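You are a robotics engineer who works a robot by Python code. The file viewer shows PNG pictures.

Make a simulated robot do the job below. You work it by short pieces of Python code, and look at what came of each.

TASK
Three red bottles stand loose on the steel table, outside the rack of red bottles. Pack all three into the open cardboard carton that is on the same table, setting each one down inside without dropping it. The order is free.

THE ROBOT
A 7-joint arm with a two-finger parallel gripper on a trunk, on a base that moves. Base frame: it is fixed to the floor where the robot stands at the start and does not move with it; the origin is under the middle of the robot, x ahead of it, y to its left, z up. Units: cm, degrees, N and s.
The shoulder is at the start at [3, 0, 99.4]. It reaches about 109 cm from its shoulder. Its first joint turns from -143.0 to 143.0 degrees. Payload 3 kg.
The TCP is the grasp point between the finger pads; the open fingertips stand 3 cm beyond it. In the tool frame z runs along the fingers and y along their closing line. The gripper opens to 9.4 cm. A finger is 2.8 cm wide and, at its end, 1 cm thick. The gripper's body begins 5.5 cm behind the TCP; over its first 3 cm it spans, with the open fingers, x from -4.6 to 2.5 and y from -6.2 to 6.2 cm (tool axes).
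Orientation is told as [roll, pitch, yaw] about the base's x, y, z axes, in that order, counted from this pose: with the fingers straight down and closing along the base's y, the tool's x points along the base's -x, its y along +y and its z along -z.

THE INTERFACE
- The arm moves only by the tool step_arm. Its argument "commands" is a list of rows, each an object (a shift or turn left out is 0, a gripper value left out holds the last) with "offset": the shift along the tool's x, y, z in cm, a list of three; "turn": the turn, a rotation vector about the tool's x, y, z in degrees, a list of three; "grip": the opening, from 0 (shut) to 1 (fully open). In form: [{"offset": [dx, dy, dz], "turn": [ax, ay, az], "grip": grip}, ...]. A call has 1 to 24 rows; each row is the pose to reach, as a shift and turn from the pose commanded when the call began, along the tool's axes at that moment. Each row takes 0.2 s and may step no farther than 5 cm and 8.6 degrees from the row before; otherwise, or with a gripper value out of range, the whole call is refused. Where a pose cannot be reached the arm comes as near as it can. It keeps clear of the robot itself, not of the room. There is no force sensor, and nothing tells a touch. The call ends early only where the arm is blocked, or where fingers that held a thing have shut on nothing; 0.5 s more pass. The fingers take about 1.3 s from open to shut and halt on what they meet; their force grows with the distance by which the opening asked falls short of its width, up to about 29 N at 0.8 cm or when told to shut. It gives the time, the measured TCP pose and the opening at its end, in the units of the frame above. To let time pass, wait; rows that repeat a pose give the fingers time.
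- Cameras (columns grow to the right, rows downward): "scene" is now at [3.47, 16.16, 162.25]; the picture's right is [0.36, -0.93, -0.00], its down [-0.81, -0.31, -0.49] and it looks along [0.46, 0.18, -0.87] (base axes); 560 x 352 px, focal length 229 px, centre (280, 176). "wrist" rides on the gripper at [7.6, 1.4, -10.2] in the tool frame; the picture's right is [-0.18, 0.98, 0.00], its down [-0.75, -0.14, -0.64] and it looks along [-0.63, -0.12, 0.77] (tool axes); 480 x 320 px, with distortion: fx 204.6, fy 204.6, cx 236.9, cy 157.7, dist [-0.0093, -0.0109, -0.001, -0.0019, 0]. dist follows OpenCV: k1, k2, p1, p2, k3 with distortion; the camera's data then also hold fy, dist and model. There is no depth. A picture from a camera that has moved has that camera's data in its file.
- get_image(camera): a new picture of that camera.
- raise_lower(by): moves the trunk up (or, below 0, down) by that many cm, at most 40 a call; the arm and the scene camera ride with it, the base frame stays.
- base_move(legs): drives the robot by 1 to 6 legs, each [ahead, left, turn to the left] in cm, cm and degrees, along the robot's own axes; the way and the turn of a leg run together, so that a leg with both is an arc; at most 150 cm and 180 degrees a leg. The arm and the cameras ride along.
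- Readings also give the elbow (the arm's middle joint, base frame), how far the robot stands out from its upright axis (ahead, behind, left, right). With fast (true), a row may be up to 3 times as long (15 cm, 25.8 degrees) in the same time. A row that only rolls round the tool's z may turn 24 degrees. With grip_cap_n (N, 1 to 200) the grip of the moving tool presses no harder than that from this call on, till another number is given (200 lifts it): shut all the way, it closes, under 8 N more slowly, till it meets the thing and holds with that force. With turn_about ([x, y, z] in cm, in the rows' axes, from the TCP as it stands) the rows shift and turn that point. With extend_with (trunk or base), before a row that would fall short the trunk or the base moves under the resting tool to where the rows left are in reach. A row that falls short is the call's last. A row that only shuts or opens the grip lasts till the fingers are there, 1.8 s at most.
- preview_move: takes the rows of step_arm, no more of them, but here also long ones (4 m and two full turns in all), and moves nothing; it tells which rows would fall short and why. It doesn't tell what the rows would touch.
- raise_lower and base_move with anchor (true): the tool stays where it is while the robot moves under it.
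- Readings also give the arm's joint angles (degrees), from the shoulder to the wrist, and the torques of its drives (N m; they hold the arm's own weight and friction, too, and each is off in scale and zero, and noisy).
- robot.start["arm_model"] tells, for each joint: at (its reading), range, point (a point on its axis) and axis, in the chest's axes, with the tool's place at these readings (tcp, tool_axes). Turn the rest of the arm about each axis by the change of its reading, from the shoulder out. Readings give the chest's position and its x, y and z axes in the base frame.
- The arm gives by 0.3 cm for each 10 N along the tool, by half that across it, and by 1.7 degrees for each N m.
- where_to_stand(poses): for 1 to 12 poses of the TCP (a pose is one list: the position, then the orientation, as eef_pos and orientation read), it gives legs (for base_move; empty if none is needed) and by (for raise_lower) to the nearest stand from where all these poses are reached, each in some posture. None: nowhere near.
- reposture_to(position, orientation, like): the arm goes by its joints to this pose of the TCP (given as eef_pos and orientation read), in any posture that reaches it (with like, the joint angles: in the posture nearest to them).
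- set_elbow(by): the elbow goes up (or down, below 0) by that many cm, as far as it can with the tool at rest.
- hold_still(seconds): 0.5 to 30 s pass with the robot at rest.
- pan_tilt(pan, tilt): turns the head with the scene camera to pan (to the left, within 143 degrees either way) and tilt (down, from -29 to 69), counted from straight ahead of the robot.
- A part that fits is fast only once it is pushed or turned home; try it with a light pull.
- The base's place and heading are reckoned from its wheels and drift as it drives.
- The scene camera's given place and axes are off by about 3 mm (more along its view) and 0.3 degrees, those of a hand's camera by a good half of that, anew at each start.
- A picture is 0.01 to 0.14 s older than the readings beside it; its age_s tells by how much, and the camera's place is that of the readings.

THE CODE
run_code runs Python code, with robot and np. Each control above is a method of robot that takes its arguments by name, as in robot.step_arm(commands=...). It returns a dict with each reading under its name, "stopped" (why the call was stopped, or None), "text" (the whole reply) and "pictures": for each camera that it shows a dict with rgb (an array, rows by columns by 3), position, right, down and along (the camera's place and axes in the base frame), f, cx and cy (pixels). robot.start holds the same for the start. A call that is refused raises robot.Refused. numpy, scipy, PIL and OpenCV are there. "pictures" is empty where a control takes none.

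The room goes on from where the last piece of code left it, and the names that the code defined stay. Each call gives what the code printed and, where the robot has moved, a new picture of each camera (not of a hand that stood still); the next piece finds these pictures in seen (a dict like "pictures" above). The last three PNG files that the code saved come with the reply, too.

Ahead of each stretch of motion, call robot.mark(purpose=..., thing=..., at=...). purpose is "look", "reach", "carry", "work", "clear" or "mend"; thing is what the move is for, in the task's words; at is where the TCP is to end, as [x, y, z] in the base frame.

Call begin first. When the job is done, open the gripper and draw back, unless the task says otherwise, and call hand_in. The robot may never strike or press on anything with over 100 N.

Request:
begin()

```text
The code runs in /workdir/runs/start0.
time_s: 0.0
eef_pos: [39.95, -32.65, 103.71]
orientation: [0.2, 0.0, 0.0]
gripper_width: 9.41
joint angles: [44.0, 9.8, -3.1, 24.0, 6.6, 18.1, -44.8]
joint torques: [-0.43, -15.13, -0.18, -2.85, 0.03, -0.02, 0.03]
elbow: [27.78, -20.85, 143.0]
trunk travel left (down, up): [-8.6, 30.4]
robot x, y, heading: [-0.09, 0.28, -0.0]
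stands out: [46.7, 26.5, 24.7, 39.3]
chest position: [0.34, -0.17, 107.74]
chest axes: [[1.0, 0.0, -0.0018], [0.0, 1.0, 0.0014], [0.0018, -0.0014, 1.0]]
head pan, tilt: [21.1, 60.3]
at 0 s; pictures: scene, wrist
```

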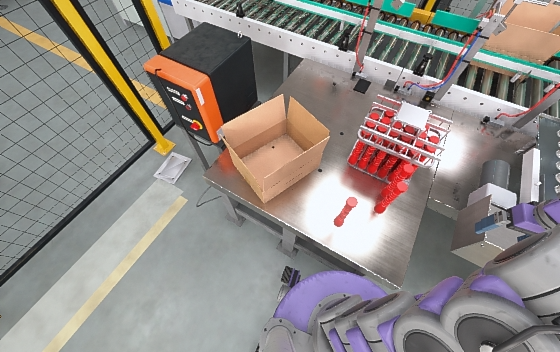

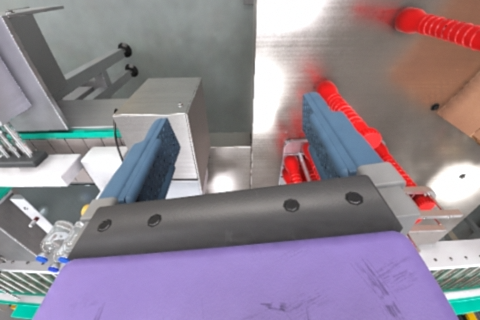

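```python
from PIL import Image
import cv2
s=robot.start
for k,v in s.items():
    if k!='pictures': print(k, v)
for c,p in s['pictures'].items():
    print(c,{k:v for k,v in p.items() if k!='rgb'})
def save(p,name,box=None,z=3):
    im=Image.fromarray(np.asarray(p['rgb']).astype(np.uint8))
    if box: im=im.crop(box)
    im=im.resize((im.width*z,im.height*z),Image.BICUBIC); im.save(name)
save(s['pictures']['scene'],'a.png',z=3)
save(s['pictures']['scene'],'b.png',(310,90,460,250),z=7)
save(s['pictures']['wrist'],'c.png',z=3)
```

```text
stopped None
text time_s: 0.0
eef_pos: [39.95, -32.65, 103.71]
orientation: [0.2, 0.0, 0.0]
gripper_width: 9.41
joint angles: [44.0, 9.8, -3.1, 24.0, 6.6, 18.1, -44.8]
joint torques: [-0.43, -15.13, -0.18, -2.85, 0.03, -0.02, 0.03]
elbow: [27.78, -20.85, 143.0]
trunk travel left (down, up): [-8.6, 30.4]
robot x, y, heading: [-0.09, 0.28, -0.0]
stands out: [46.7, 26.5, 24.7, 39.3]
chest position: [0.34, -0.17, 107.74]
chest axes: [[1.0, 0.0, -0.0018], [0.0, 1.0, 0.0014], [0.0018, -0.0014, 1.0]]
head pan, tilt: [21.1, 60.3]
time_s 0.0
eef_pos [39.95, -32.65, 103.71]
orientation [0.2, 0.0, 0.0]
gripper_width 9.41
joint angles [44.0, 9.8, -3.1, 24.0, 6.6, 18.1, -44.8]
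joint torques [-0.43, -15.13, -0.18, -2.85, 0.03, -0.02, 0.03]
elbow [27.78, -20.85, 143.0]
trunk travel left (down, up) [-8.6, 30.4]
robot x, y, heading [-0.09, 0.28, -0.0]
stands out [46.7, 26.5, 24.7, 39.3]
chest position [0.34, -0.17, 107.74]
chest axes [[1.0, 0.0, -0.0018], [0.0, 1.0, 0.0014], [0.0018, -0.0014, 1.0]]
head pan, tilt [21.1, 60.3]
arm_model {'at': [44.0, 9.83, -3.08, 24.04, 6.6, 18.11, -44.83], 'range': [[-141.0, 141.0], [-24.0, 37.0], [-36.0, 36.0], [-17.0, 37.0], [-164.0, 164.0], [-39.0, 39.0], [-172.0, 172.0]], 'point': [[2.83, 0.14, -8.41], [5.28, -2.23, 13.24], [10.34, -6.62, 25.11], [27.7, -20.45, 35.14], [31.64, -24.37, 31.18], [39.55, -32.22, 15.68], [39.56, -32.23, 9.68]], 'axis': [[0.0018, -0.0014, -1.0], [2.0841, 2.1579, 0.0007], [1.2538, -1.2106, -0.9811], [2.6116, 3.0068, -0.3727], [0.5777, -0.5737, -0.5806], [2.1147, 2.1279, 0.0013], [0.0026, -0.0019, -1.0]], 'slides': [False, False, False, False, False, False, False], 'tcp': [39.6, -32.25, -3.82], 'tool_axes': [[-1.0, -0.0001, -0.0026], [-0.0001, 1.0, -0.0019], [0.0026, -0.0019, -1.0]]}
scene {'position': array([  3.47,  16.16, 162.25]), 'right': array([ 0.3601, -0.9329, -0.0019]), 'down': array([-0.8112, -0.312 , -0.4946]), 'along': array([ 0.4608,  0.1796, -0.8691]), 'f': 229.3, 'cx': 280.0, 'cy': 176.0, 'age_s': 0.045}
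wrist {'position': array([ 32.28, -31.03, 113.95]), 'right': array([ 1.836e-01,  9.830e-01, -5.000e-04]), 'down': array([ 0.754 , -0.1406,  0.6416]), 'along': array([ 0.6306, -0.1182, -0.767 ]), 'f': 204.6, 'cx': 236.9, 'cy': 157.7, 'fy': 204.6, 'dist': array([-0.0093, -0.0109, -0.001 , -0.0019,  0.    ]), 'model': 'radial', 'age_s': 0.048}
at 0 s; pictures: a.png, b.png, c.png
```

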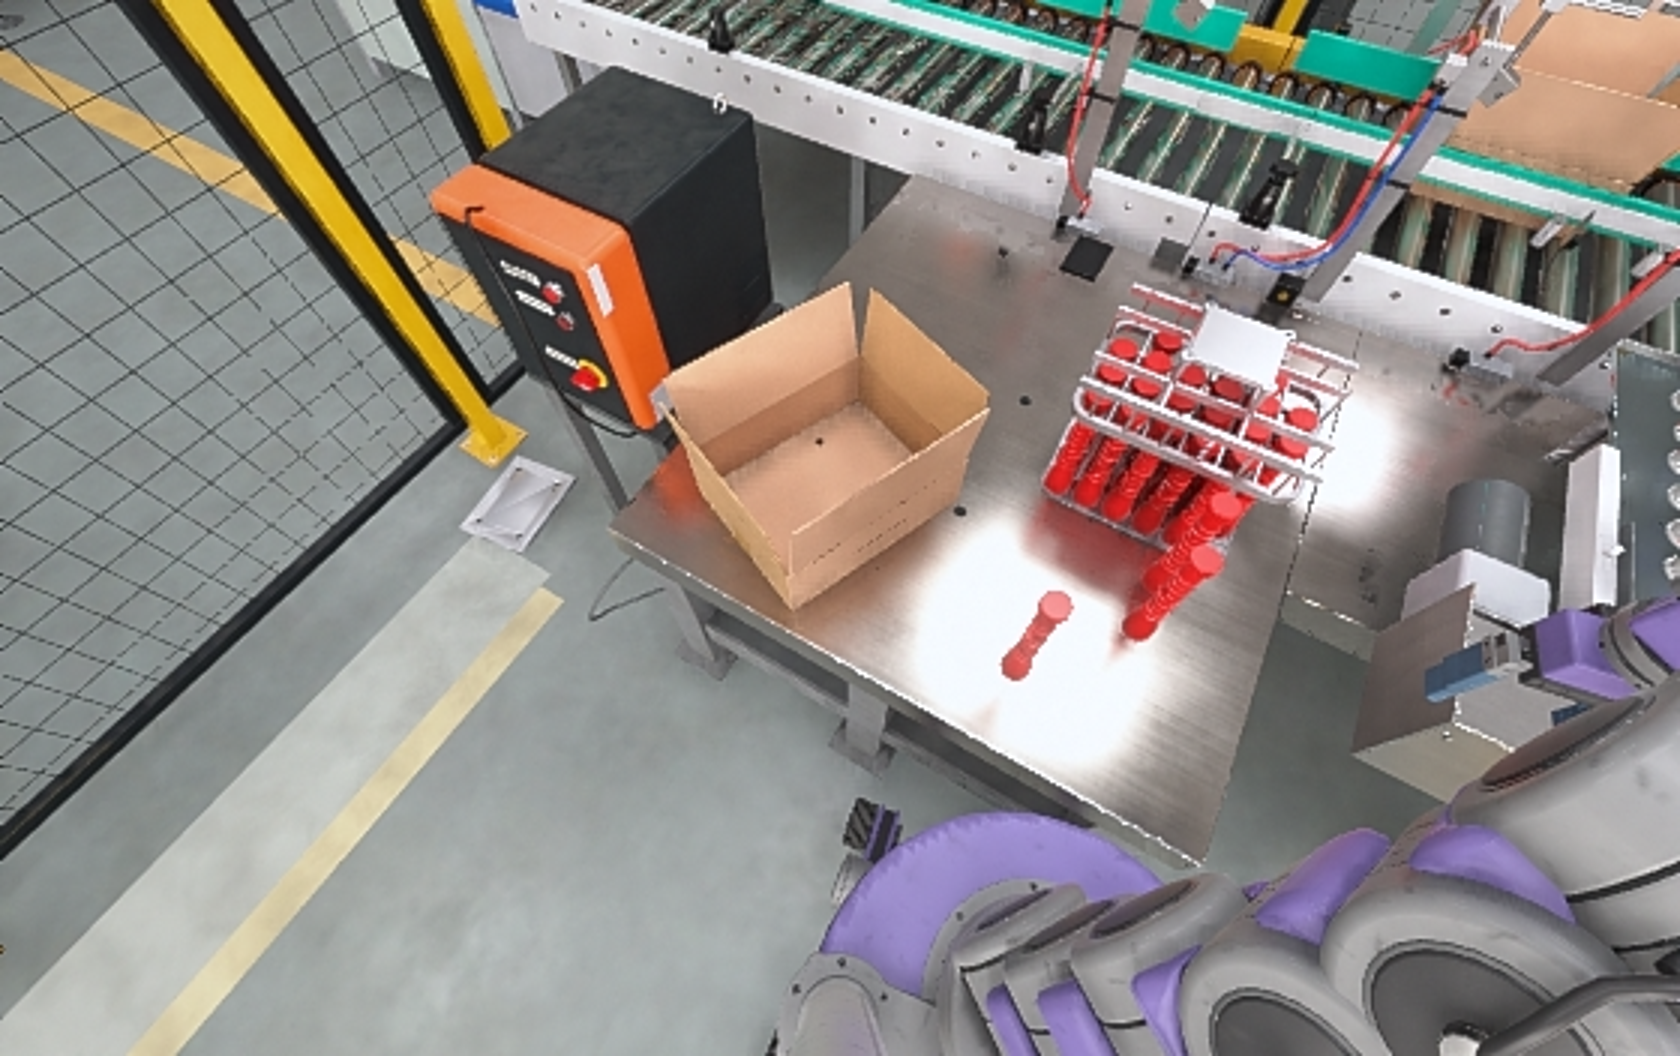

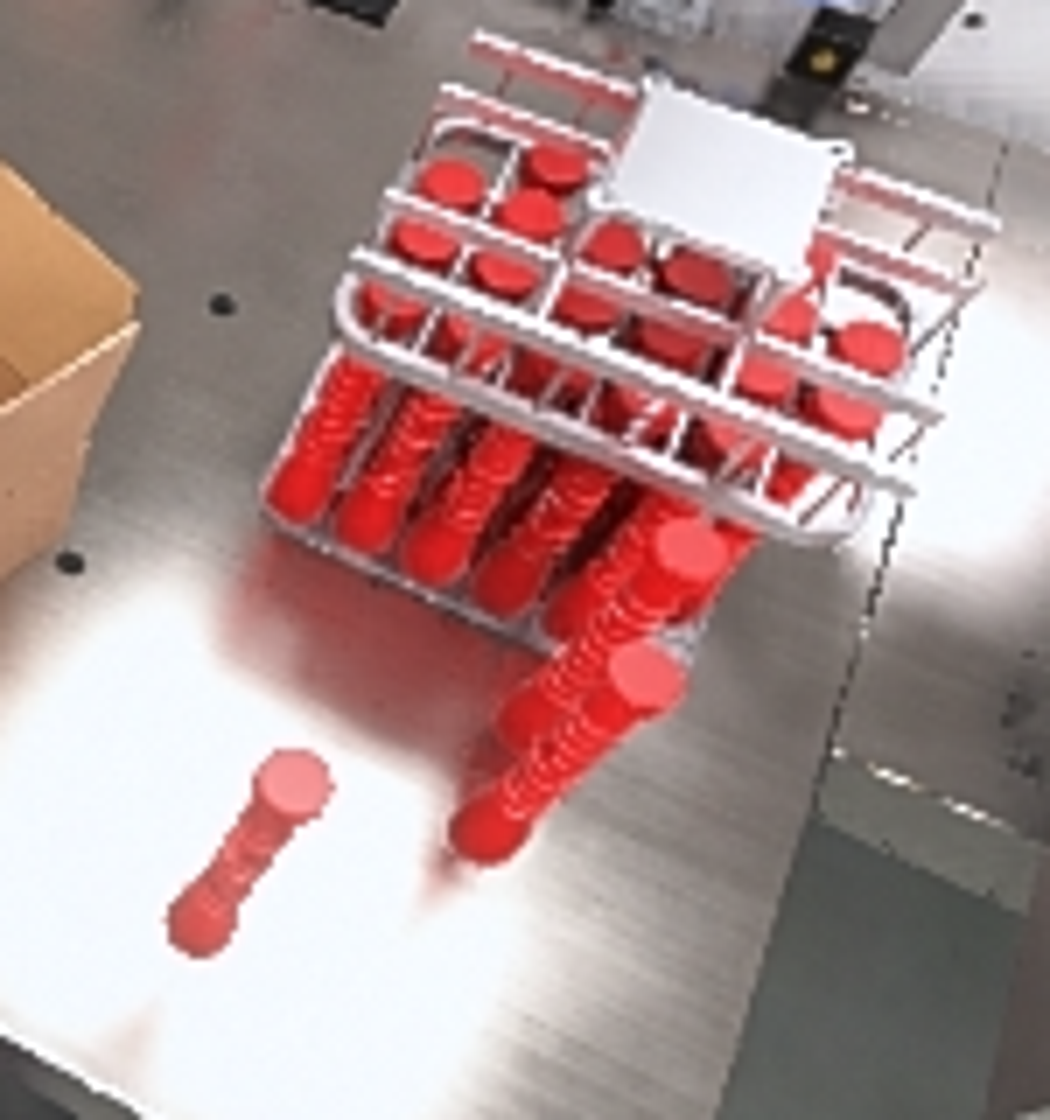

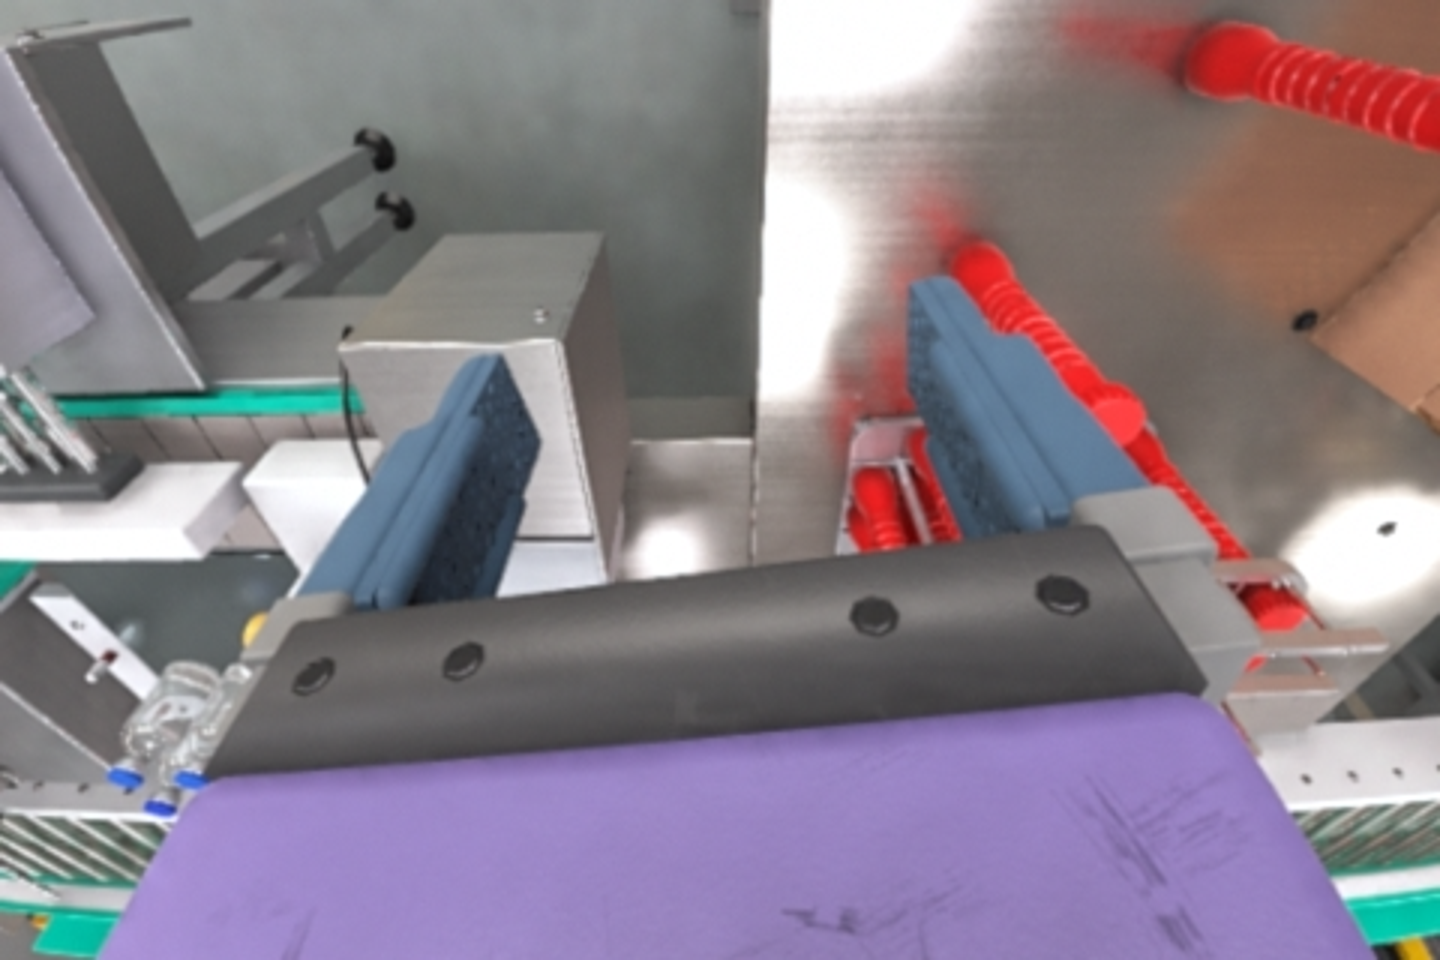

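```python
def ray(p,u,v):
    if 'dist' in p:
        K=np.array([[p['f'],0,p['cx']],[0,p['fy'],p['cy']],[0,0,1]])
        x,y=cv2.undistortPoints(np.array([[[u,v]]],float),K,np.array(p['dist']))[0,0]
    else: x,y=(u-p['cx'])/p['f'],(v-p['cy'])/p['f']
    d=x*np.array(p['right'])+y*np.array(p['down'])+np.array(p['along'])
    return np.array(p['position'],float),d/np.linalg.norm(d)
def proj(p,X):
    d=np.array(X,float)-p['position']; x,y,z=d@p['right'],d@p['down'],d@p['along']
    if 'dist' in p:
        K=np.array([[p['f'],0,p['cx']],[0,p['fy'],p['cy']],[0,0,1]])
        return cv2.projectPoints(np.array([[x,y,z]]),np.zeros(3),np.zeros(3),K,np.array(p['dist']))[0][0,0]
    return np.array([p['cx']+p['f']*x/z,p['cy']+p['f']*y/z])
def tri(*rs):
    A=np.zeros((3,3));b=np.zeros(3)
    for o,d in rs:
        M=np.eye(3)-np.outer(d,d);A+=M;b+=M@o
    X=np.linalg.solve(A,b)
    return X.round(2),[round(float(np.linalg.norm(np.cross(X-o,d))),2) for o,d in rs]
def onz(p,u,v,z):
    o,d=ray(p,u,v); return (o+d*(z-o[2])/d[2]).round(2)
S0=s['pictures']['scene'];W0=s['pictures']['wrist']
print('dot1',tri(ray(S0,320,170.4),ray(W0,435,107)))
print('dot2',tri(ray(S0,341.6,133.5),ray(W0,462.3,176)))
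print('capB',tri(ray(S0,402.3,186.6),ray(W0,372.3,140)))
print('baseB',tri(ray(S0,380,208.5),ray(W0,326.5,88.5)))
print('baseA',tri(ray(S0,338.8,221.5),ray(W0,409,20)))
save(S0,'a.png',(205,80,345,215),z=8)
save(W0,'b.png',(290,0,480,200),z=6)
save(S0,'c.png',(325,155,425,235),z=12)
```

```text
dot1 (array([67.05, 19.02, 61.98]), [0.02, 0.02])
dot2 (array([75.4 , 15.  , 81.74]), [1.0, 1.0])
capB (array([ 55.9 , -12.21,  85.91]), [0.14, 0.14])
baseB (array([ 55.96, -12.36,  63.46]), [0.31, 0.31])
baseA (array([43.48,  3.75, 63.44]), [0.03, 0.03])
at 0 s; pictures: a.png, b.png, c.png
```

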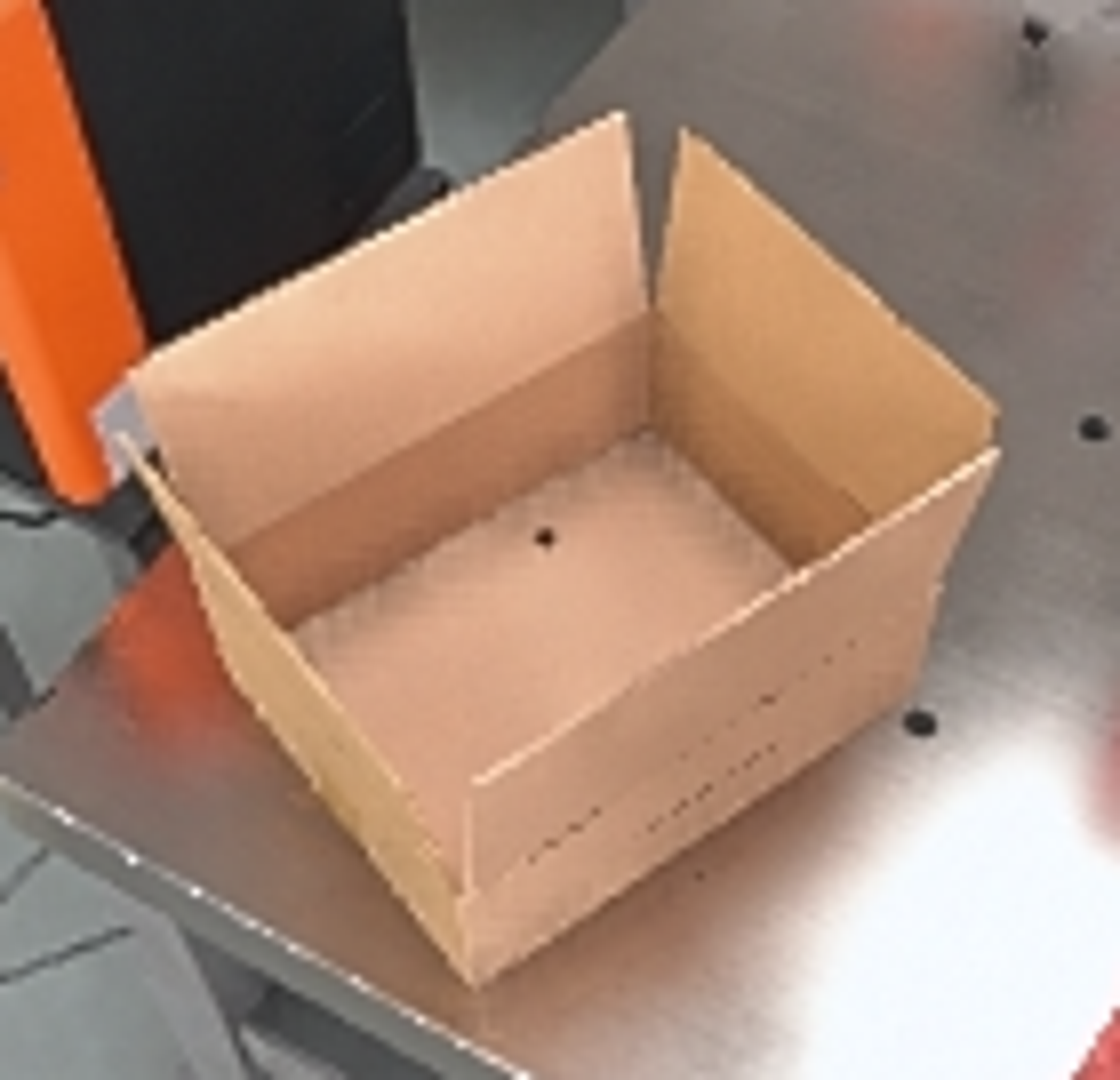

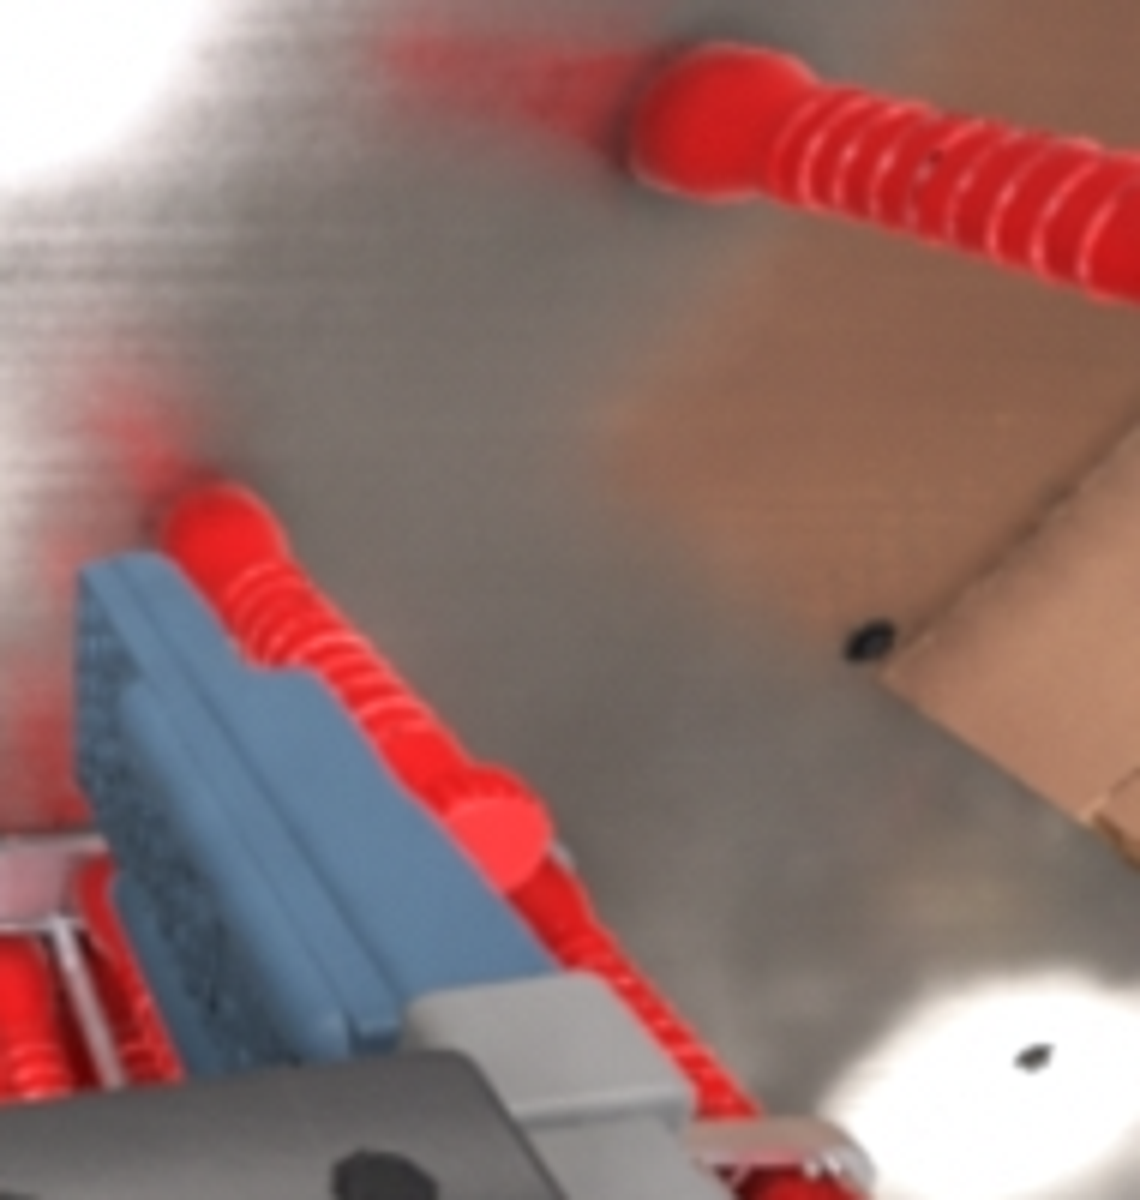

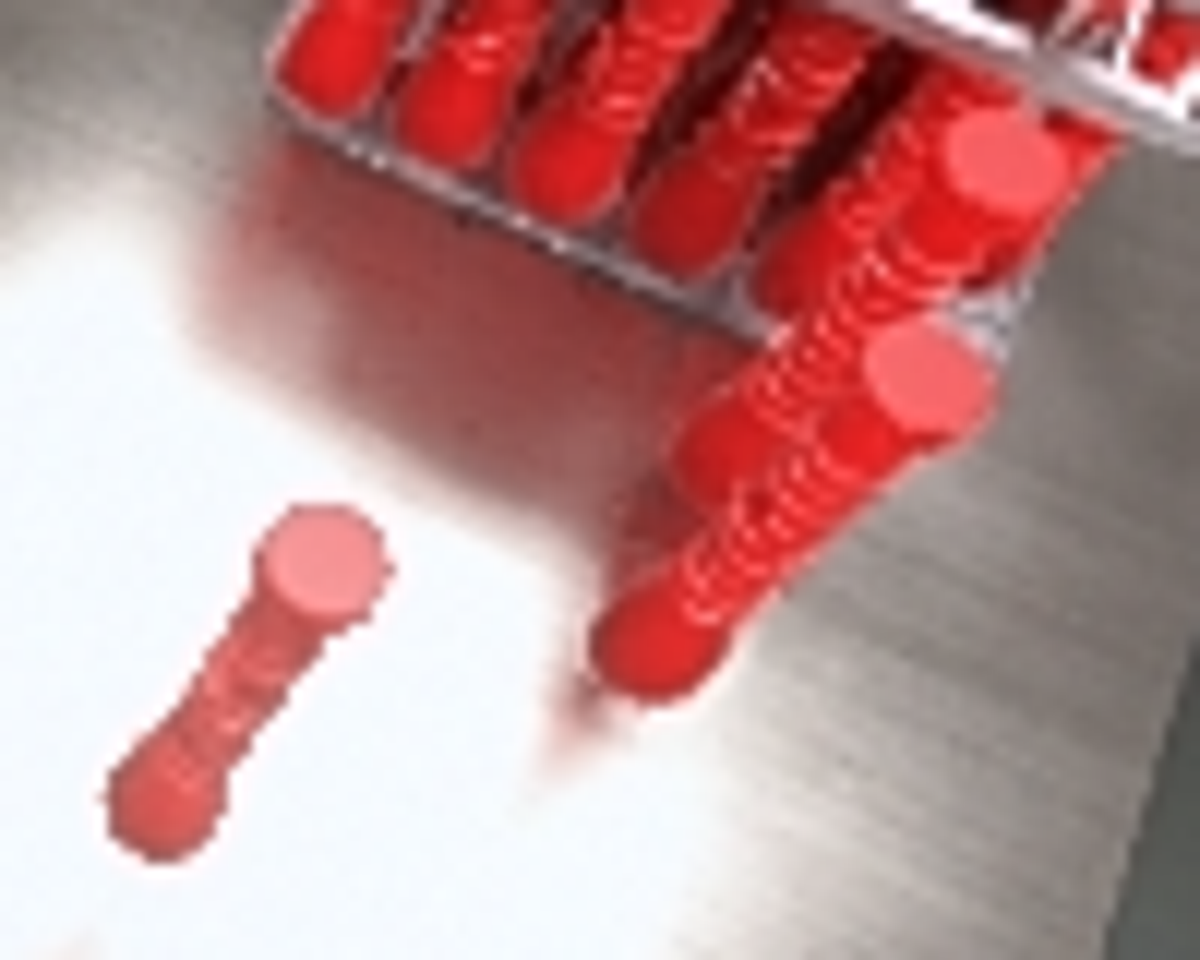

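```python
def c8(x,y): return 205+x/8,80+y/8
def c12(x,y): return 325+x/12,155+y/12
def w6(x,y): return 290+x/6,y/6
for off in (0,-0.5):
    print('off',off)
    f=lambda t:(t[0]+off,t[1]+off)
    print('dot1',tri(ray(S0,*c8(919,722)),ray(W0,*f(w6(870,641)))))
    print('capB',tri(ray(S0,*c12(928,374)),ray(W0,*f(w6(497,843)))))
for n,q in dict(A=(325,560),B=(928,374),C=(1003,157)).items():
    print(n,[onz(S0,*c12(*q),z) for z in (85,86,87)])
for n,q in dict(A=(163,805),B=(650,650),C=(727,460)).items():
    print(n,'base',[onz(S0,*c12(*q),z) for z in (62,63,64)])
print('carton bottom near',onz(S0,*c8(478,990),61.7),'right',onz(S0,*c8(912,695),61.7),onz(W0,*w6(880,678),61.7),'far inner',onz(S0,*c8(650,428),62.2),'inner left line',onz(S0,*c8(290,632),62.2),onz(S0,*c8(795,570),62.2),'outer left',onz(S0,*c8(235,685),61.7))
for z in (70,72,74,76,78):
    print(z,'fold near',onz(S0,*c8(468,893),z),'far',onz(S0,*c8(652,308),z),'right',onz(S0,*c8(940,590),z),onz(W0,*w6(1090,818),z))
for z in (82,84,86,88,90):
    print(z,[onz(S0,*c8(*q),z)[:2] for q in [(475,782),(998,450),(998,410),(685,128),(622,113),(132,372),(120,435),(400,780)]])
print('dot inside',onz(S0,*c8(545,537),62.2))
def c7(x,y): return 310+x/7,90+y/7
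print('rack base',onz(S0,*c7(262,510),62),onz(S0,*c7(690,680),62),onz(W0,855/3,422/3,62))
for z in (80,84,88,92):
    print(z,'rack',[onz(S0,*c7(*q),z) for q in [(350,330),(830,540),(355,255),(912,490),(600,200),(810,275)]])
```

```text
off 0
dot1 (array([67.11, 19.11, 61.89]), [0.03, 0.03])
capB (array([ 55.99, -12.15,  86.01]), [0.18, 0.18])
off -0.5
dot1 (array([67.14, 19.12, 61.7 ]), [0.11, 0.11])
capB (array([ 56.01, -12.18,  85.9 ]), [0.22, 0.22])
A [array([43.82,  3.75, 85.  ]), array([43.3 ,  3.91, 86.  ]), array([42.78,  4.07, 87.  ])]
B [array([ 56.9 , -12.59,  85.  ]), array([ 56.21, -12.21,  86.  ]), array([ 55.51, -11.84,  87.  ])]
C [array([ 66.02, -13.97,  85.  ]), array([ 65.21, -13.58,  86.  ]), array([ 64.4 , -13.19,  87.  ])]
A base [array([43.8,  3.6, 62. ]), array([43.39,  3.72, 63.  ]), array([42.99,  3.85, 64.  ])]
B base [array([ 56.63, -12.48,  62.  ]), array([ 56.1, -12.2,  63. ]), array([ 55.57, -11.91,  64.  ])]
C base [array([ 65.93, -14.06,  62.  ]), array([ 65.3 , -13.76,  63.  ]), array([ 64.68, -13.46,  64.  ])]
carton bottom near [40.13 38.23 61.7 ] right [69.06 20.11 61.7 ] [69.39 20.61 61.7 ] far inner [83.38 43.44 62.2 ] inner left line [58.79 59.49 62.2 ] [75.41 30.15 62.2 ] outer left [54.06 61.23 61.7 ]
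70 fold near [42.27 39.2  70.  ] far [86.97 44.81 70.  ] right [71.55 20.31 70.  ] [72.73 25.48 70.  ]
72 fold near [41.42 38.7  72.  ] far [85.16 44.19 72.  ] right [70.08 20.22 72.  ] [70.89 22.91 72.  ]
74 fold near [40.58 38.2  74.  ] far [83.35 43.57 74.  ] right [68.6  20.13 74.  ] [69.05 20.34 74.  ]
76 fold near [39.74 37.7  76.  ] far [81.54 42.94 76.  ] right [67.12 20.04 76.  ] [67.2  17.76 76.  ]
78 fold near [38.9 37.2 78. ] far [79.73 42.32 78.  ] right [65.65 19.95 78.  ] [65.36 15.19 78.  ]
82 [array([43.02, 38.3 ]), array([73.05, 19.36]), array([75.86, 20.11]), array([91.08, 44.41]), array([90.93, 48.59]), array([60.78, 67.24]), array([56.42, 65.66]), array([41.77, 41.86])]
84 [array([42.03, 37.75]), array([71.32, 19.28]), array([74.05, 20.02]), array([88.89, 43.71]), array([88.75, 47.78]), array([59.35, 65.97]), array([55.1 , 64.42]), array([40.82, 41.22])]
86 [array([41.04, 37.2 ]), array([69.58, 19.2 ]), array([72.25, 19.92]), array([86.71, 43.  ]), array([86.57, 46.97]), array([57.92, 64.7 ]), array([53.78, 63.19]), array([39.86, 40.58])]
88 [array([40.06, 36.65]), array([67.85, 19.12]), array([70.44, 19.82]), array([84.53, 42.3 ]), array([84.39, 46.16]), array([56.49, 63.42]), array([52.46, 61.95]), array([38.91, 39.94])]
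90 [array([39.07, 36.09]), array([66.11, 19.04]), array([68.64, 19.72]), array([82.34, 41.59]), array([82.21, 45.35]), array([55.07, 62.15]), array([51.14, 60.72]), array([37.95, 39.3 ])]
dot inside [71.95 46.77 62.2 ]
rack base [76.54  7.   62.  ] [ 73.35 -24.05  62.  ] [ 70.96 -23.11  62.  ]
80 rack [array([79.23,  6.43, 80.  ]), array([ 73.57, -23.73,  80.  ]), array([85.73,  7.39, 80.  ]), array([ 79.15, -28.19,  80.  ]), array([96.69, -7.32, 80.  ]), array([ 94.84, -21.21,  80.  ])]
84 rack [array([75.54,  6.9 , 84.  ]), array([ 70.16, -21.79,  84.  ]), array([81.73,  7.82, 84.  ]), array([ 75.47, -26.03,  84.  ]), array([92.15, -6.18, 84.  ]), array([ 90.4, -19.4,  84. ])]
88 rack [array([71.86,  7.37, 88.  ]), array([ 66.75, -19.85,  88.  ]), array([77.73,  8.24, 88.  ]), array([ 71.79, -23.88,  88.  ]), array([87.62, -5.04, 88.  ]), array([ 85.96, -17.58,  88.  ])]
92 rack [array([68.17,  7.85, 92.  ]), array([ 63.34, -17.91,  92.  ]), array([73.73,  8.67, 92.  ]), array([ 68.11, -21.72,  92.  ]), array([83.09, -3.9 , 92.  ]), array([ 81.51, -15.76,  92.  ])]
at 0 s; pictures: none, as the robot has not moved
```

```python
from scipy.spatial.transform import Rotation as Rot
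R0=np.diag([-1.,1,-1])
def Rof(o): return Rot.from_euler('xyz',o,degrees=True).as_matrix()@R0
cur=dict(p=np.array(s['eef_pos']),R=Rof(s['orientation']))
def row(p,R=None,g=None):
    R=R0 if R is None else R
    d={'offset':(cur['R'].T@(np.array(p,float)-cur['p'])).round(3).tolist(),'turn':Rot.from_matrix(cur['R'].T@R).as_rotvec(degrees=True).round(3).tolist()}
    if g is not None: d['grip']=float(g)
    return d
B=[56.1,-12.2];C=[65.2,-13.6];A=[43.3,3.9]
P=[[69.5,36.2],[61.8,40.9],[54.2,45.6]]
for b,p in zip((B,C,A),P):
    r=robot.preview_move(commands=[row(q) for q in (b+[94],b+[84],b+[115],p+[115],p+[84.3],p+[96])])
    print(r['text'])
print(robot.where_to_stand(poses=[b+[z,0,0,0] for b in (A,B,C,*P) for z in (84,115)])['text'])
```

```text
would fall short: row 4, 5, 6 (row 4: joint 6 at its end (1 is at the shoulder); short by 12.6 cm and 0.0 degrees; no clear posture reaches the last pose from here; it does with the base 10.0 cm ahead and 0.0 to the left; it does with the tool turned by [15.0, 0.0, 0.0] degrees about the base axes; with extend_with the robot looks for a place from which the rows are in reach)
would fall short: row 4, 5 (row 4: joint 6 at its end (1 is at the shoulder); short by 8.9 cm and 0.0 degrees; another posture of the arm reaches the last pose; with extend_with the robot looks for a place from which the rows are in reach)
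would fall short: row 4 (row 4: joint 6 at its end (1 is at the shoulder); short by 1.6 cm and 0.0 degrees; another posture of the arm reaches the last pose; with extend_with the robot looks for a place from which the rows are in reach)
legs: [[0.0, 15.0, 0.0]]
by: 10.0
at 0 s; pictures: scene, wrist
```

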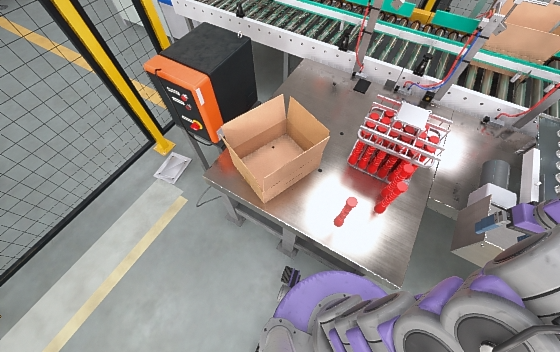

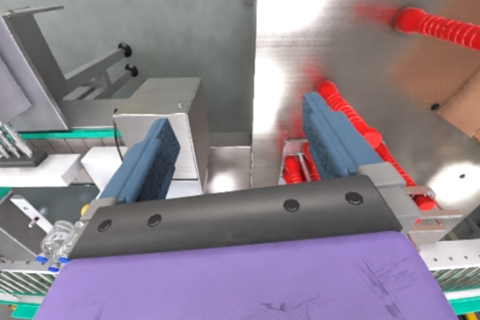

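```python
import re
sh=np.array([3.17,0.0])
def ok(pts):
    t=robot.preview_move(commands=[row(q) for q in pts])['text']
    return ('would fall short' not in t),t
print(ok([[50,-10,100]]))
a=np.radians(30)
for z in (64,69,74,79,84,94,99,104,109,114):
    lo,hi=50,95
    for i in range(6):
        m=(lo+hi)/2
        if ok([[*(sh+50*np.array([np.cos(a),np.sin(a)])),z],[*(sh+m*np.array([np.cos(a),np.sin(a)])),z]])[0]: lo=m
        else: hi=m
    mx=lo
    lo,hi=20,50
    for i in range(5):
        m=(lo+hi)/2
        if ok([[*(sh+50*np.array([1,0])),z],[*(sh+m*np.array([1,0])),z]])[0]: hi=m
        else: lo=m
    print(z,'min',hi,'max',mx)
```

```text
(True, 'every row is in reach')
64 min 24.6875 max 67.578125
69 min 25.625 max 70.390625
74 min 28.4375 max 71.796875
79 min 31.25 max 72.5
84 min 32.1875 max 72.5
94 min 31.25 max 72.5
99 min 30.3125 max 71.796875
104 min 27.5 max 71.09375
109 min 23.75 max 69.6875
114 min 20.9375 max 67.578125
at 0 s; pictures: scene, wrist
```

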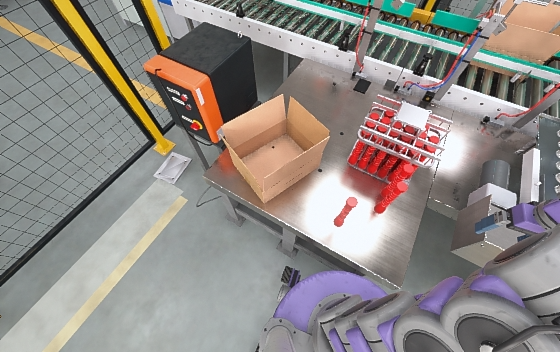

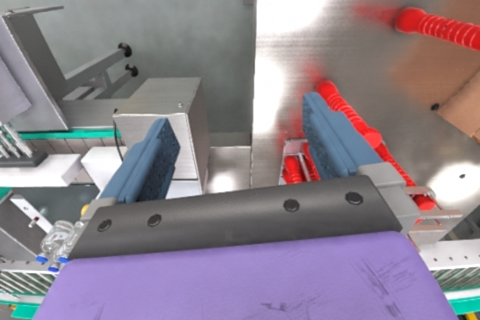

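```python
def rounded(pts,rad):
    pts=[np.array(p,float) for p in pts]; out=[pts[0]]
    if np.isscalar(rad): rad=[rad]*(len(pts)-2)
    for i in range(1,len(pts)-1):
        a,b,c=pts[i-1:i+2]; la,lc=np.linalg.norm(a-b),np.linalg.norm(c-b)
        ra=min(rad[i-1],la*(1 if i==1 else .5)); rc=min(rad[i-1],lc*(1 if i==len(pts)-2 else .5))
        p0=b+(a-b)/la*ra;p2=b+(c-b)/lc*rc
        out+=[(1-t)**2*p0+2*t*(1-t)*b+t*t*p2 for t in np.linspace(0,1,20)]
    out.append(pts[-1]); return np.array(out)
def timed(path,v=23,a0=40,a1=35):
    d=np.r_[0,np.cumsum(np.linalg.norm(np.diff(path,axis=0),axis=1))];L=d[-1]
    ss=np.linspace(0,L,4001);m=(ss[1:]+ss[:-1])/2
    vv=np.minimum(v,np.minimum(np.sqrt(2*a0*m),np.sqrt(2*a1*(L-m))))
    t=np.r_[0,np.cumsum(np.diff(ss)/vv)];n=int(np.ceil(t[-1]/.2))
    sk=np.interp(np.arange(1,n+1)/n*t[-1],t,ss)
    return np.array([np.interp(sk,d,path[:,k]) for k in range(3)]).T
def plan(pts,rad=8,**k): return timed(rounded([cur['p']]+list(pts),rad),**k)
log=[]
def run(Q,g=None,extra=[],**k):
    gs=[g]*len(Q) if g is None or np.isscalar(g) else g
    r=robot.step_arm(commands=[row(q,g=gg) for q,gg in zip(Q,gs)]+extra,**k)
    if r['stopped'] or np.linalg.norm(np.array(r['eef_pos'])-Q[-1])>1:
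        print('!!',r['text']); cur['p']=np.array(r['eef_pos']);cur['R']=Rof(r['orientation'])
    else: cur['p']=np.array(Q[-1],float);cur['R']=R0
    print(len(Q),'rows; cmd',np.round(Q[-1],2),{k:r[k] for k in ('time_s','eef_pos','orientation','gripper_width','joint angles','joint torques','chest position','stopped')})
    log.append(r); return r
T=[56.1,-12.2,93.5]
Q=plan([T])
robot.mark(purpose='reach',thing='first loose red bottle',at=[56.1,-12.2,84])
r=run(Q)
save(r['pictures']['wrist'],'a.png',z=3)
```

```text
10 rows; cmd [ 56.1 -12.2  93.5] {'time_s': 3.2, 'eef_pos': [55.99, -12.18, 93.58], 'orientation': [-0.2, -0.1, 0.0], 'gripper_width': 9.41, 'joint angles': [22.9, 15.1, -10.7, 21.6, 20.1, 15.9, -21.1], 'joint torques': [-0.91, -17.61, 0.99, -3.18, 0.14, -0.13, 0.04], 'chest position': [0.24, 0.01, 107.75], 'stopped': None}
Traceback (most recent call last):
  File "code6", line 32, in <module>
    save(r['pictures']['wrist'],'a.png',z=3)
         ~~~~~~~~~~~~~^^^^^^^^^
KeyError: 'wrist'
at 3 s; pictures: scene, wrist
```

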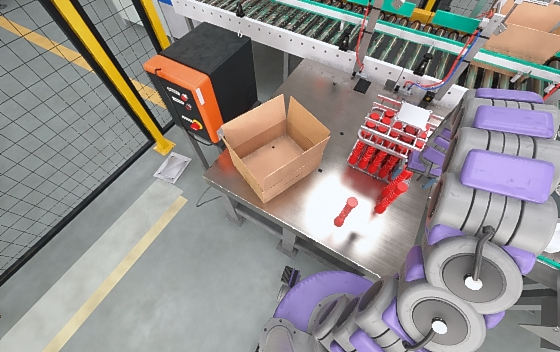

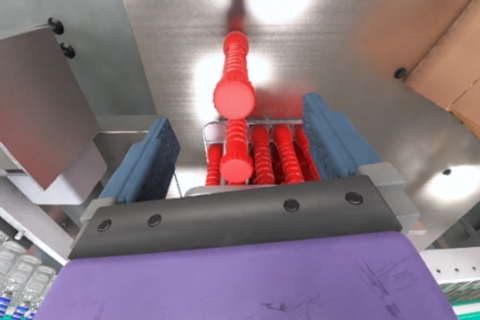

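```python
W1=seen['wrist'];S1=seen['scene']
print({k:v for k,v in W1.items() if k!='rgb'})
print({k:v for k,v in S1.items() if k!='rgb'})
save(W1,'a.png',(170,20,330,205),z=6)
save(W1,'b.png',(360,0,480,200),z=6)
save(S1,'c.png',(330,90,470,235),z=8)
```

```text
{'position': array([ 48.37, -10.89, 103.77]), 'right': array([ 0.186 ,  0.9826, -0.0028]), 'down': array([ 0.7514, -0.1403,  0.6447]), 'along': array([ 0.6331, -0.1219, -0.7644]), 'f': 204.6, 'cx': 236.9, 'cy': 157.7, 'fy': 204.6, 'dist': array([-0.0093, -0.0109, -0.001 , -0.0019,  0.    ]), 'model': 'radial', 'age_s': 0.034}
{'position': array([  3.61,  16.35, 162.23]), 'right': array([ 0.3601, -0.9329, -0.0012]), 'down': array([-0.8116, -0.3126, -0.4935]), 'along': array([ 0.4601,  0.1787, -0.8697]), 'f': 229.3, 'cx': 280.0, 'cy': 176.0, 'age_s': 0.031}
at 3 s; pictures: a.png, b.png, c.png
```

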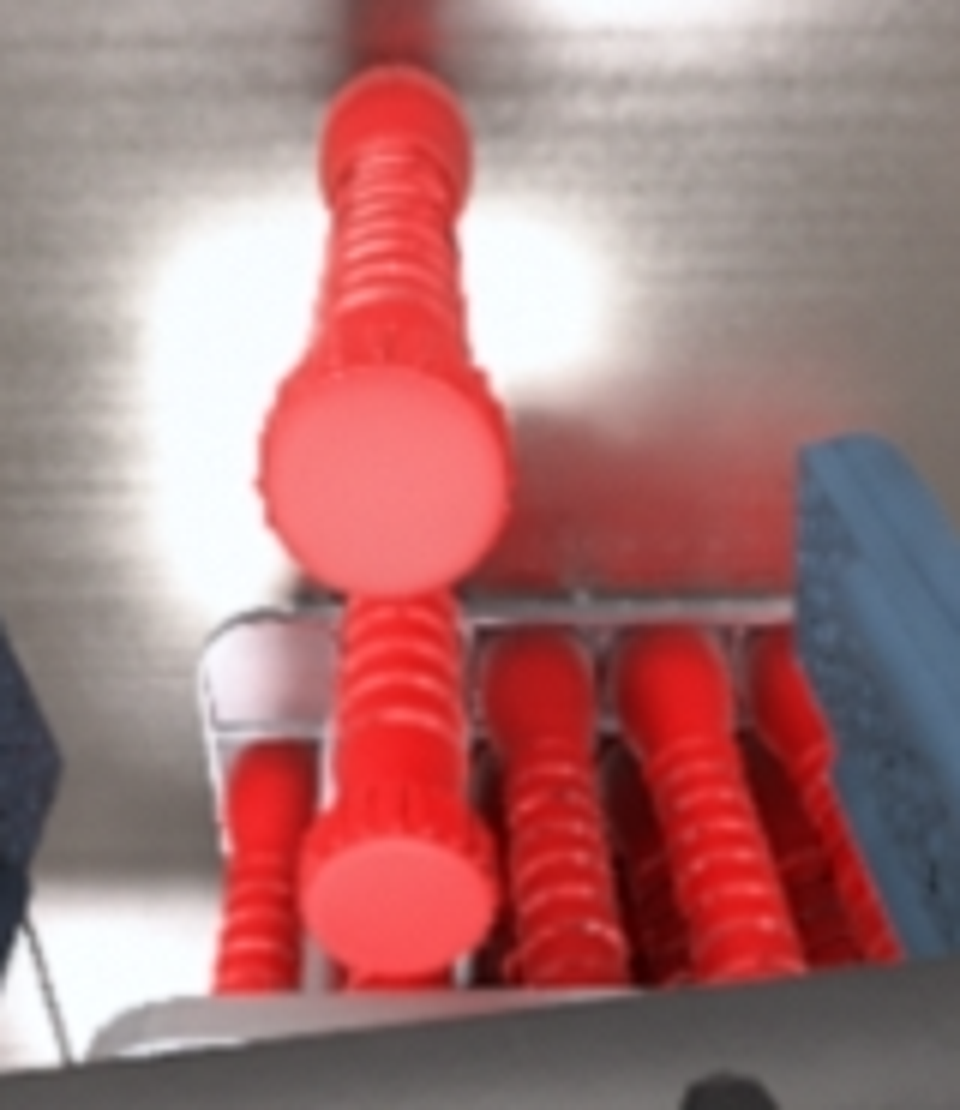

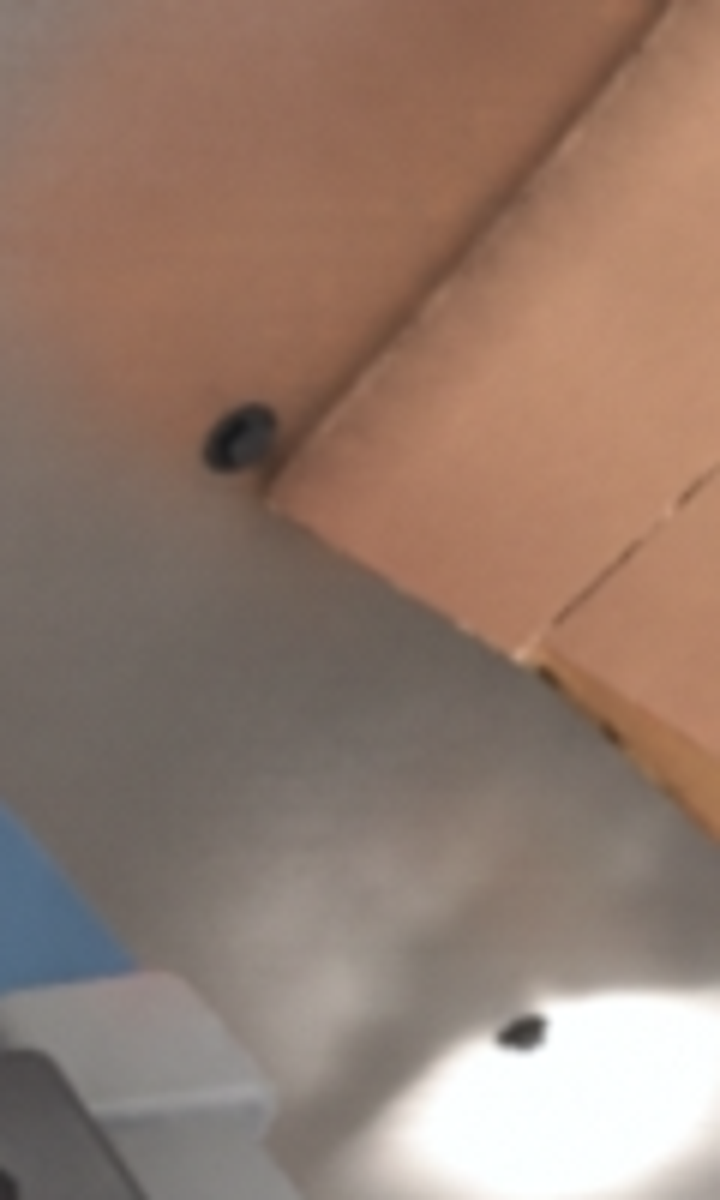

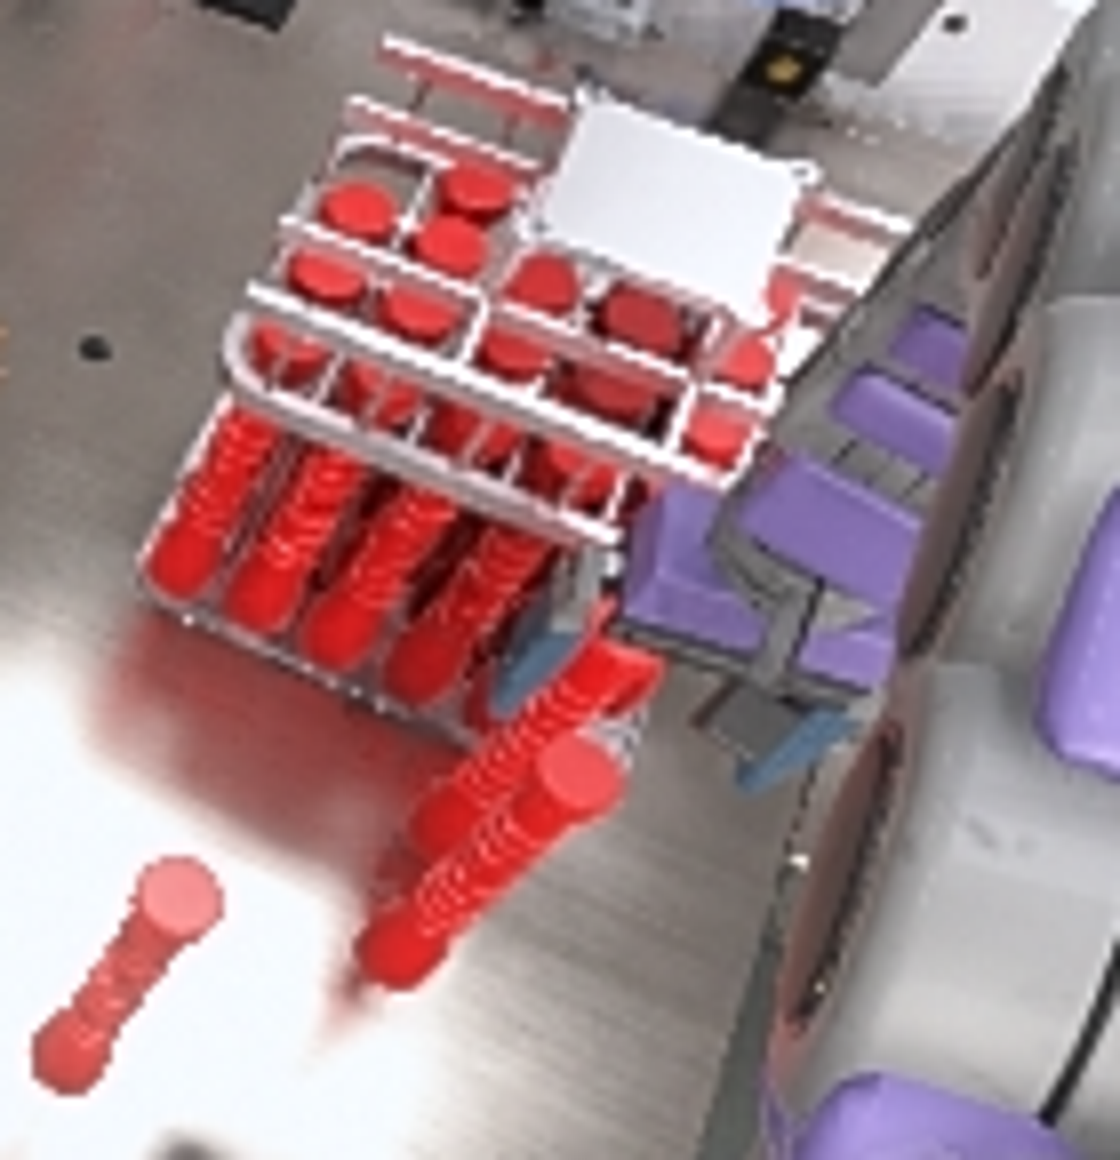

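```python
def a6(x,y): return 170+x/6-.5,20+y/6-.5
def b6(x,y): return 360+x/6-.5,y/6-.5
def w6(x,y): return 290+x/6-.5,y/6-.5
print('B',tri(ray(S0,*c12(928,374)),ray(W0,*w6(497,843)),ray(W1,*a6(386,481))))
print('B w',tri(ray(W0,*w6(497,843)),ray(W1,*a6(386,481))))
print('C',tri(ray(S0,*c12(1003,157)),ray(W1,*a6(399,907))))
for z in (85.5,86,86.5):
    print(z,[onz(W1,*a6(*q),z) for q in [(386,366),(386,596),(263,481),(508,481)]])
    print(z,[onz(W1,*a6(*q),z) for q in [(399,836),(399,974),(304,903),(494,903)]])
print('base B',[onz(W1,*a6(*q),z) for q,z in [((395,65),62),((320,150),65),((472,150),65)]])
print('dot',tri(ray(S0,*c8(919,722)),ray(W0,*w6(870,641)),ray(W1,*b6(241,438))))
print('dot2',tri(ray(S0,341.6,133.5),ray(W1,*b6(522,1032))))
print('corner',tri(ray(S0,*c8(912,695)),ray(W0,*w6(880,678)),ray(W1,*b6(268,500))))
print('fold',tri(ray(S0,*c8(940,590)),ray(W0,*w6(1090,818)),ray(W1,*b6(522,657))))
for z in (80,82,84,86): print(z,onz(W1,*a6(280,998),z),onz(W1,*a6(600,988),z),onz(S0,*c7(780,535),z))
```

```text
B (array([ 56.03, -12.37,  86.  ]), [0.23, 0.34, 0.36])
B w (array([ 55.77, -12.53,  86.27]), [0.31, 0.31])
C (array([ 67.41, -14.65,  83.4 ]), [0.08, 0.08])
85.5 [array([ 54.66, -12.4 ,  85.5 ]), array([ 58.42, -13.15,  85.5 ]), array([ 56.06, -14.65,  85.5 ]), array([ 56.77, -10.87,  85.5 ])]
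85.5 [array([ 63.65, -13.94,  85.5 ]), array([ 67.51, -14.68,  85.5 ]), array([ 65.07, -16.2 ,  85.5 ]), array([ 65.79, -12.36,  85.5 ])]
86 [array([ 54.48, -12.36,  86.  ]), array([ 58.14, -13.09,  86.  ]), array([ 55.85, -14.55,  86.  ]), array([ 56.54, -10.87,  86.  ])]
86 [array([ 63.24, -13.86,  86.  ]), array([ 66.98, -14.58,  86.  ]), array([ 64.61, -16.05,  86.  ]), array([ 65.31, -12.32,  86.  ])]
86.5 [array([ 54.31, -12.32,  86.5 ]), array([ 57.87, -13.03,  86.5 ]), array([ 55.64, -14.45,  86.5 ]), array([ 56.31, -10.87,  86.5 ])]
86.5 [array([ 62.82, -13.77,  86.5 ]), array([ 66.46, -14.47,  86.5 ]), array([ 64.16, -15.91,  86.5 ]), array([ 64.83, -12.28,  86.5 ])]
base B [array([ 54.18, -12.36,  62.  ]), array([ 55.41, -14.74,  65.  ]), array([ 56.2 , -10.52,  65.  ])]
dot (array([67.25, 19.11, 61.55]), [0.09, 0.18, 0.14])
dot2 (array([74.17, 14.96, 83.54]), [0.69, 0.69])
corner (array([69.16, 20.15, 61.93]), [0.22, 0.13, 0.33])
fold (array([69.06, 20.14, 73.76]), [0.23, 0.2, 0.31])
80 [ 73.62 -19.36  80.  ] [ 74.89 -10.31  80.  ] [ 72.86 -20.9   80.  ]
82 [ 71.5  -18.65  82.  ] [ 72.66 -10.35  82.  ] [ 71.17 -19.99  82.  ]
84 [ 69.37 -17.94  84.  ] [ 70.43 -10.4   84.  ] [ 69.48 -19.09  84.  ]
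86 [ 67.25 -17.22  86.  ] [ 68.2  -10.45  86.  ] [ 67.8  -18.19  86.  ]
at 3 s; pictures: none, as the robot has not moved
```

```python
for q in [(800,447),(880,433)]: print(onz(W1,*a6(*q),90.57)-W1['position'])
for q in [(502/3,355/3),(472/3,357/3)]: print(onz(W1,q[0]-.5,q[1]-.5,90.57)-W1['position'])
ZG=84.4
T=[56.35,-12.6,ZG]
Q=plan([T],v=14,a1=25)
Q[:,:2]=cur['p'][:2]+np.minimum(1,np.arange(1,len(Q)+1)/3)[:,None]*(np.array(T[:2])-cur['p'][:2])
gs=list(np.linspace(1,.7,len(Q)+1)[1:])
Q=np.vstack([Q,Q[-1]]);gs.append(0)
robot.mark(purpose='reach',thing='first loose red bottle',at=T)
r=run(Q,gs)
```

```text
[  6.27   3.28 -13.2 ]
[  6.26   4.15 -13.2 ]
[  6.28  -6.4  -13.2 ]
[  6.2   -7.14 -13.2 ]
7 rows; cmd [ 56.35 -12.6   84.4 ] {'time_s': 6.1, 'eef_pos': [56.33, -12.41, 84.55], 'orientation': [-0.1, 0.0, 0.0], 'gripper_width': 3.82, 'joint angles': [23.3, 18.7, -10.7, 21.4, 19.1, 12.7, -20.5], 'joint torques': [-0.64, -17.8, 0.74, -1.33, 0.03, 0.09, 0.06], 'chest position': [0.26, 0.01, 107.75], 'stopped': None}
at 6 s; pictures: scene, wrist
```

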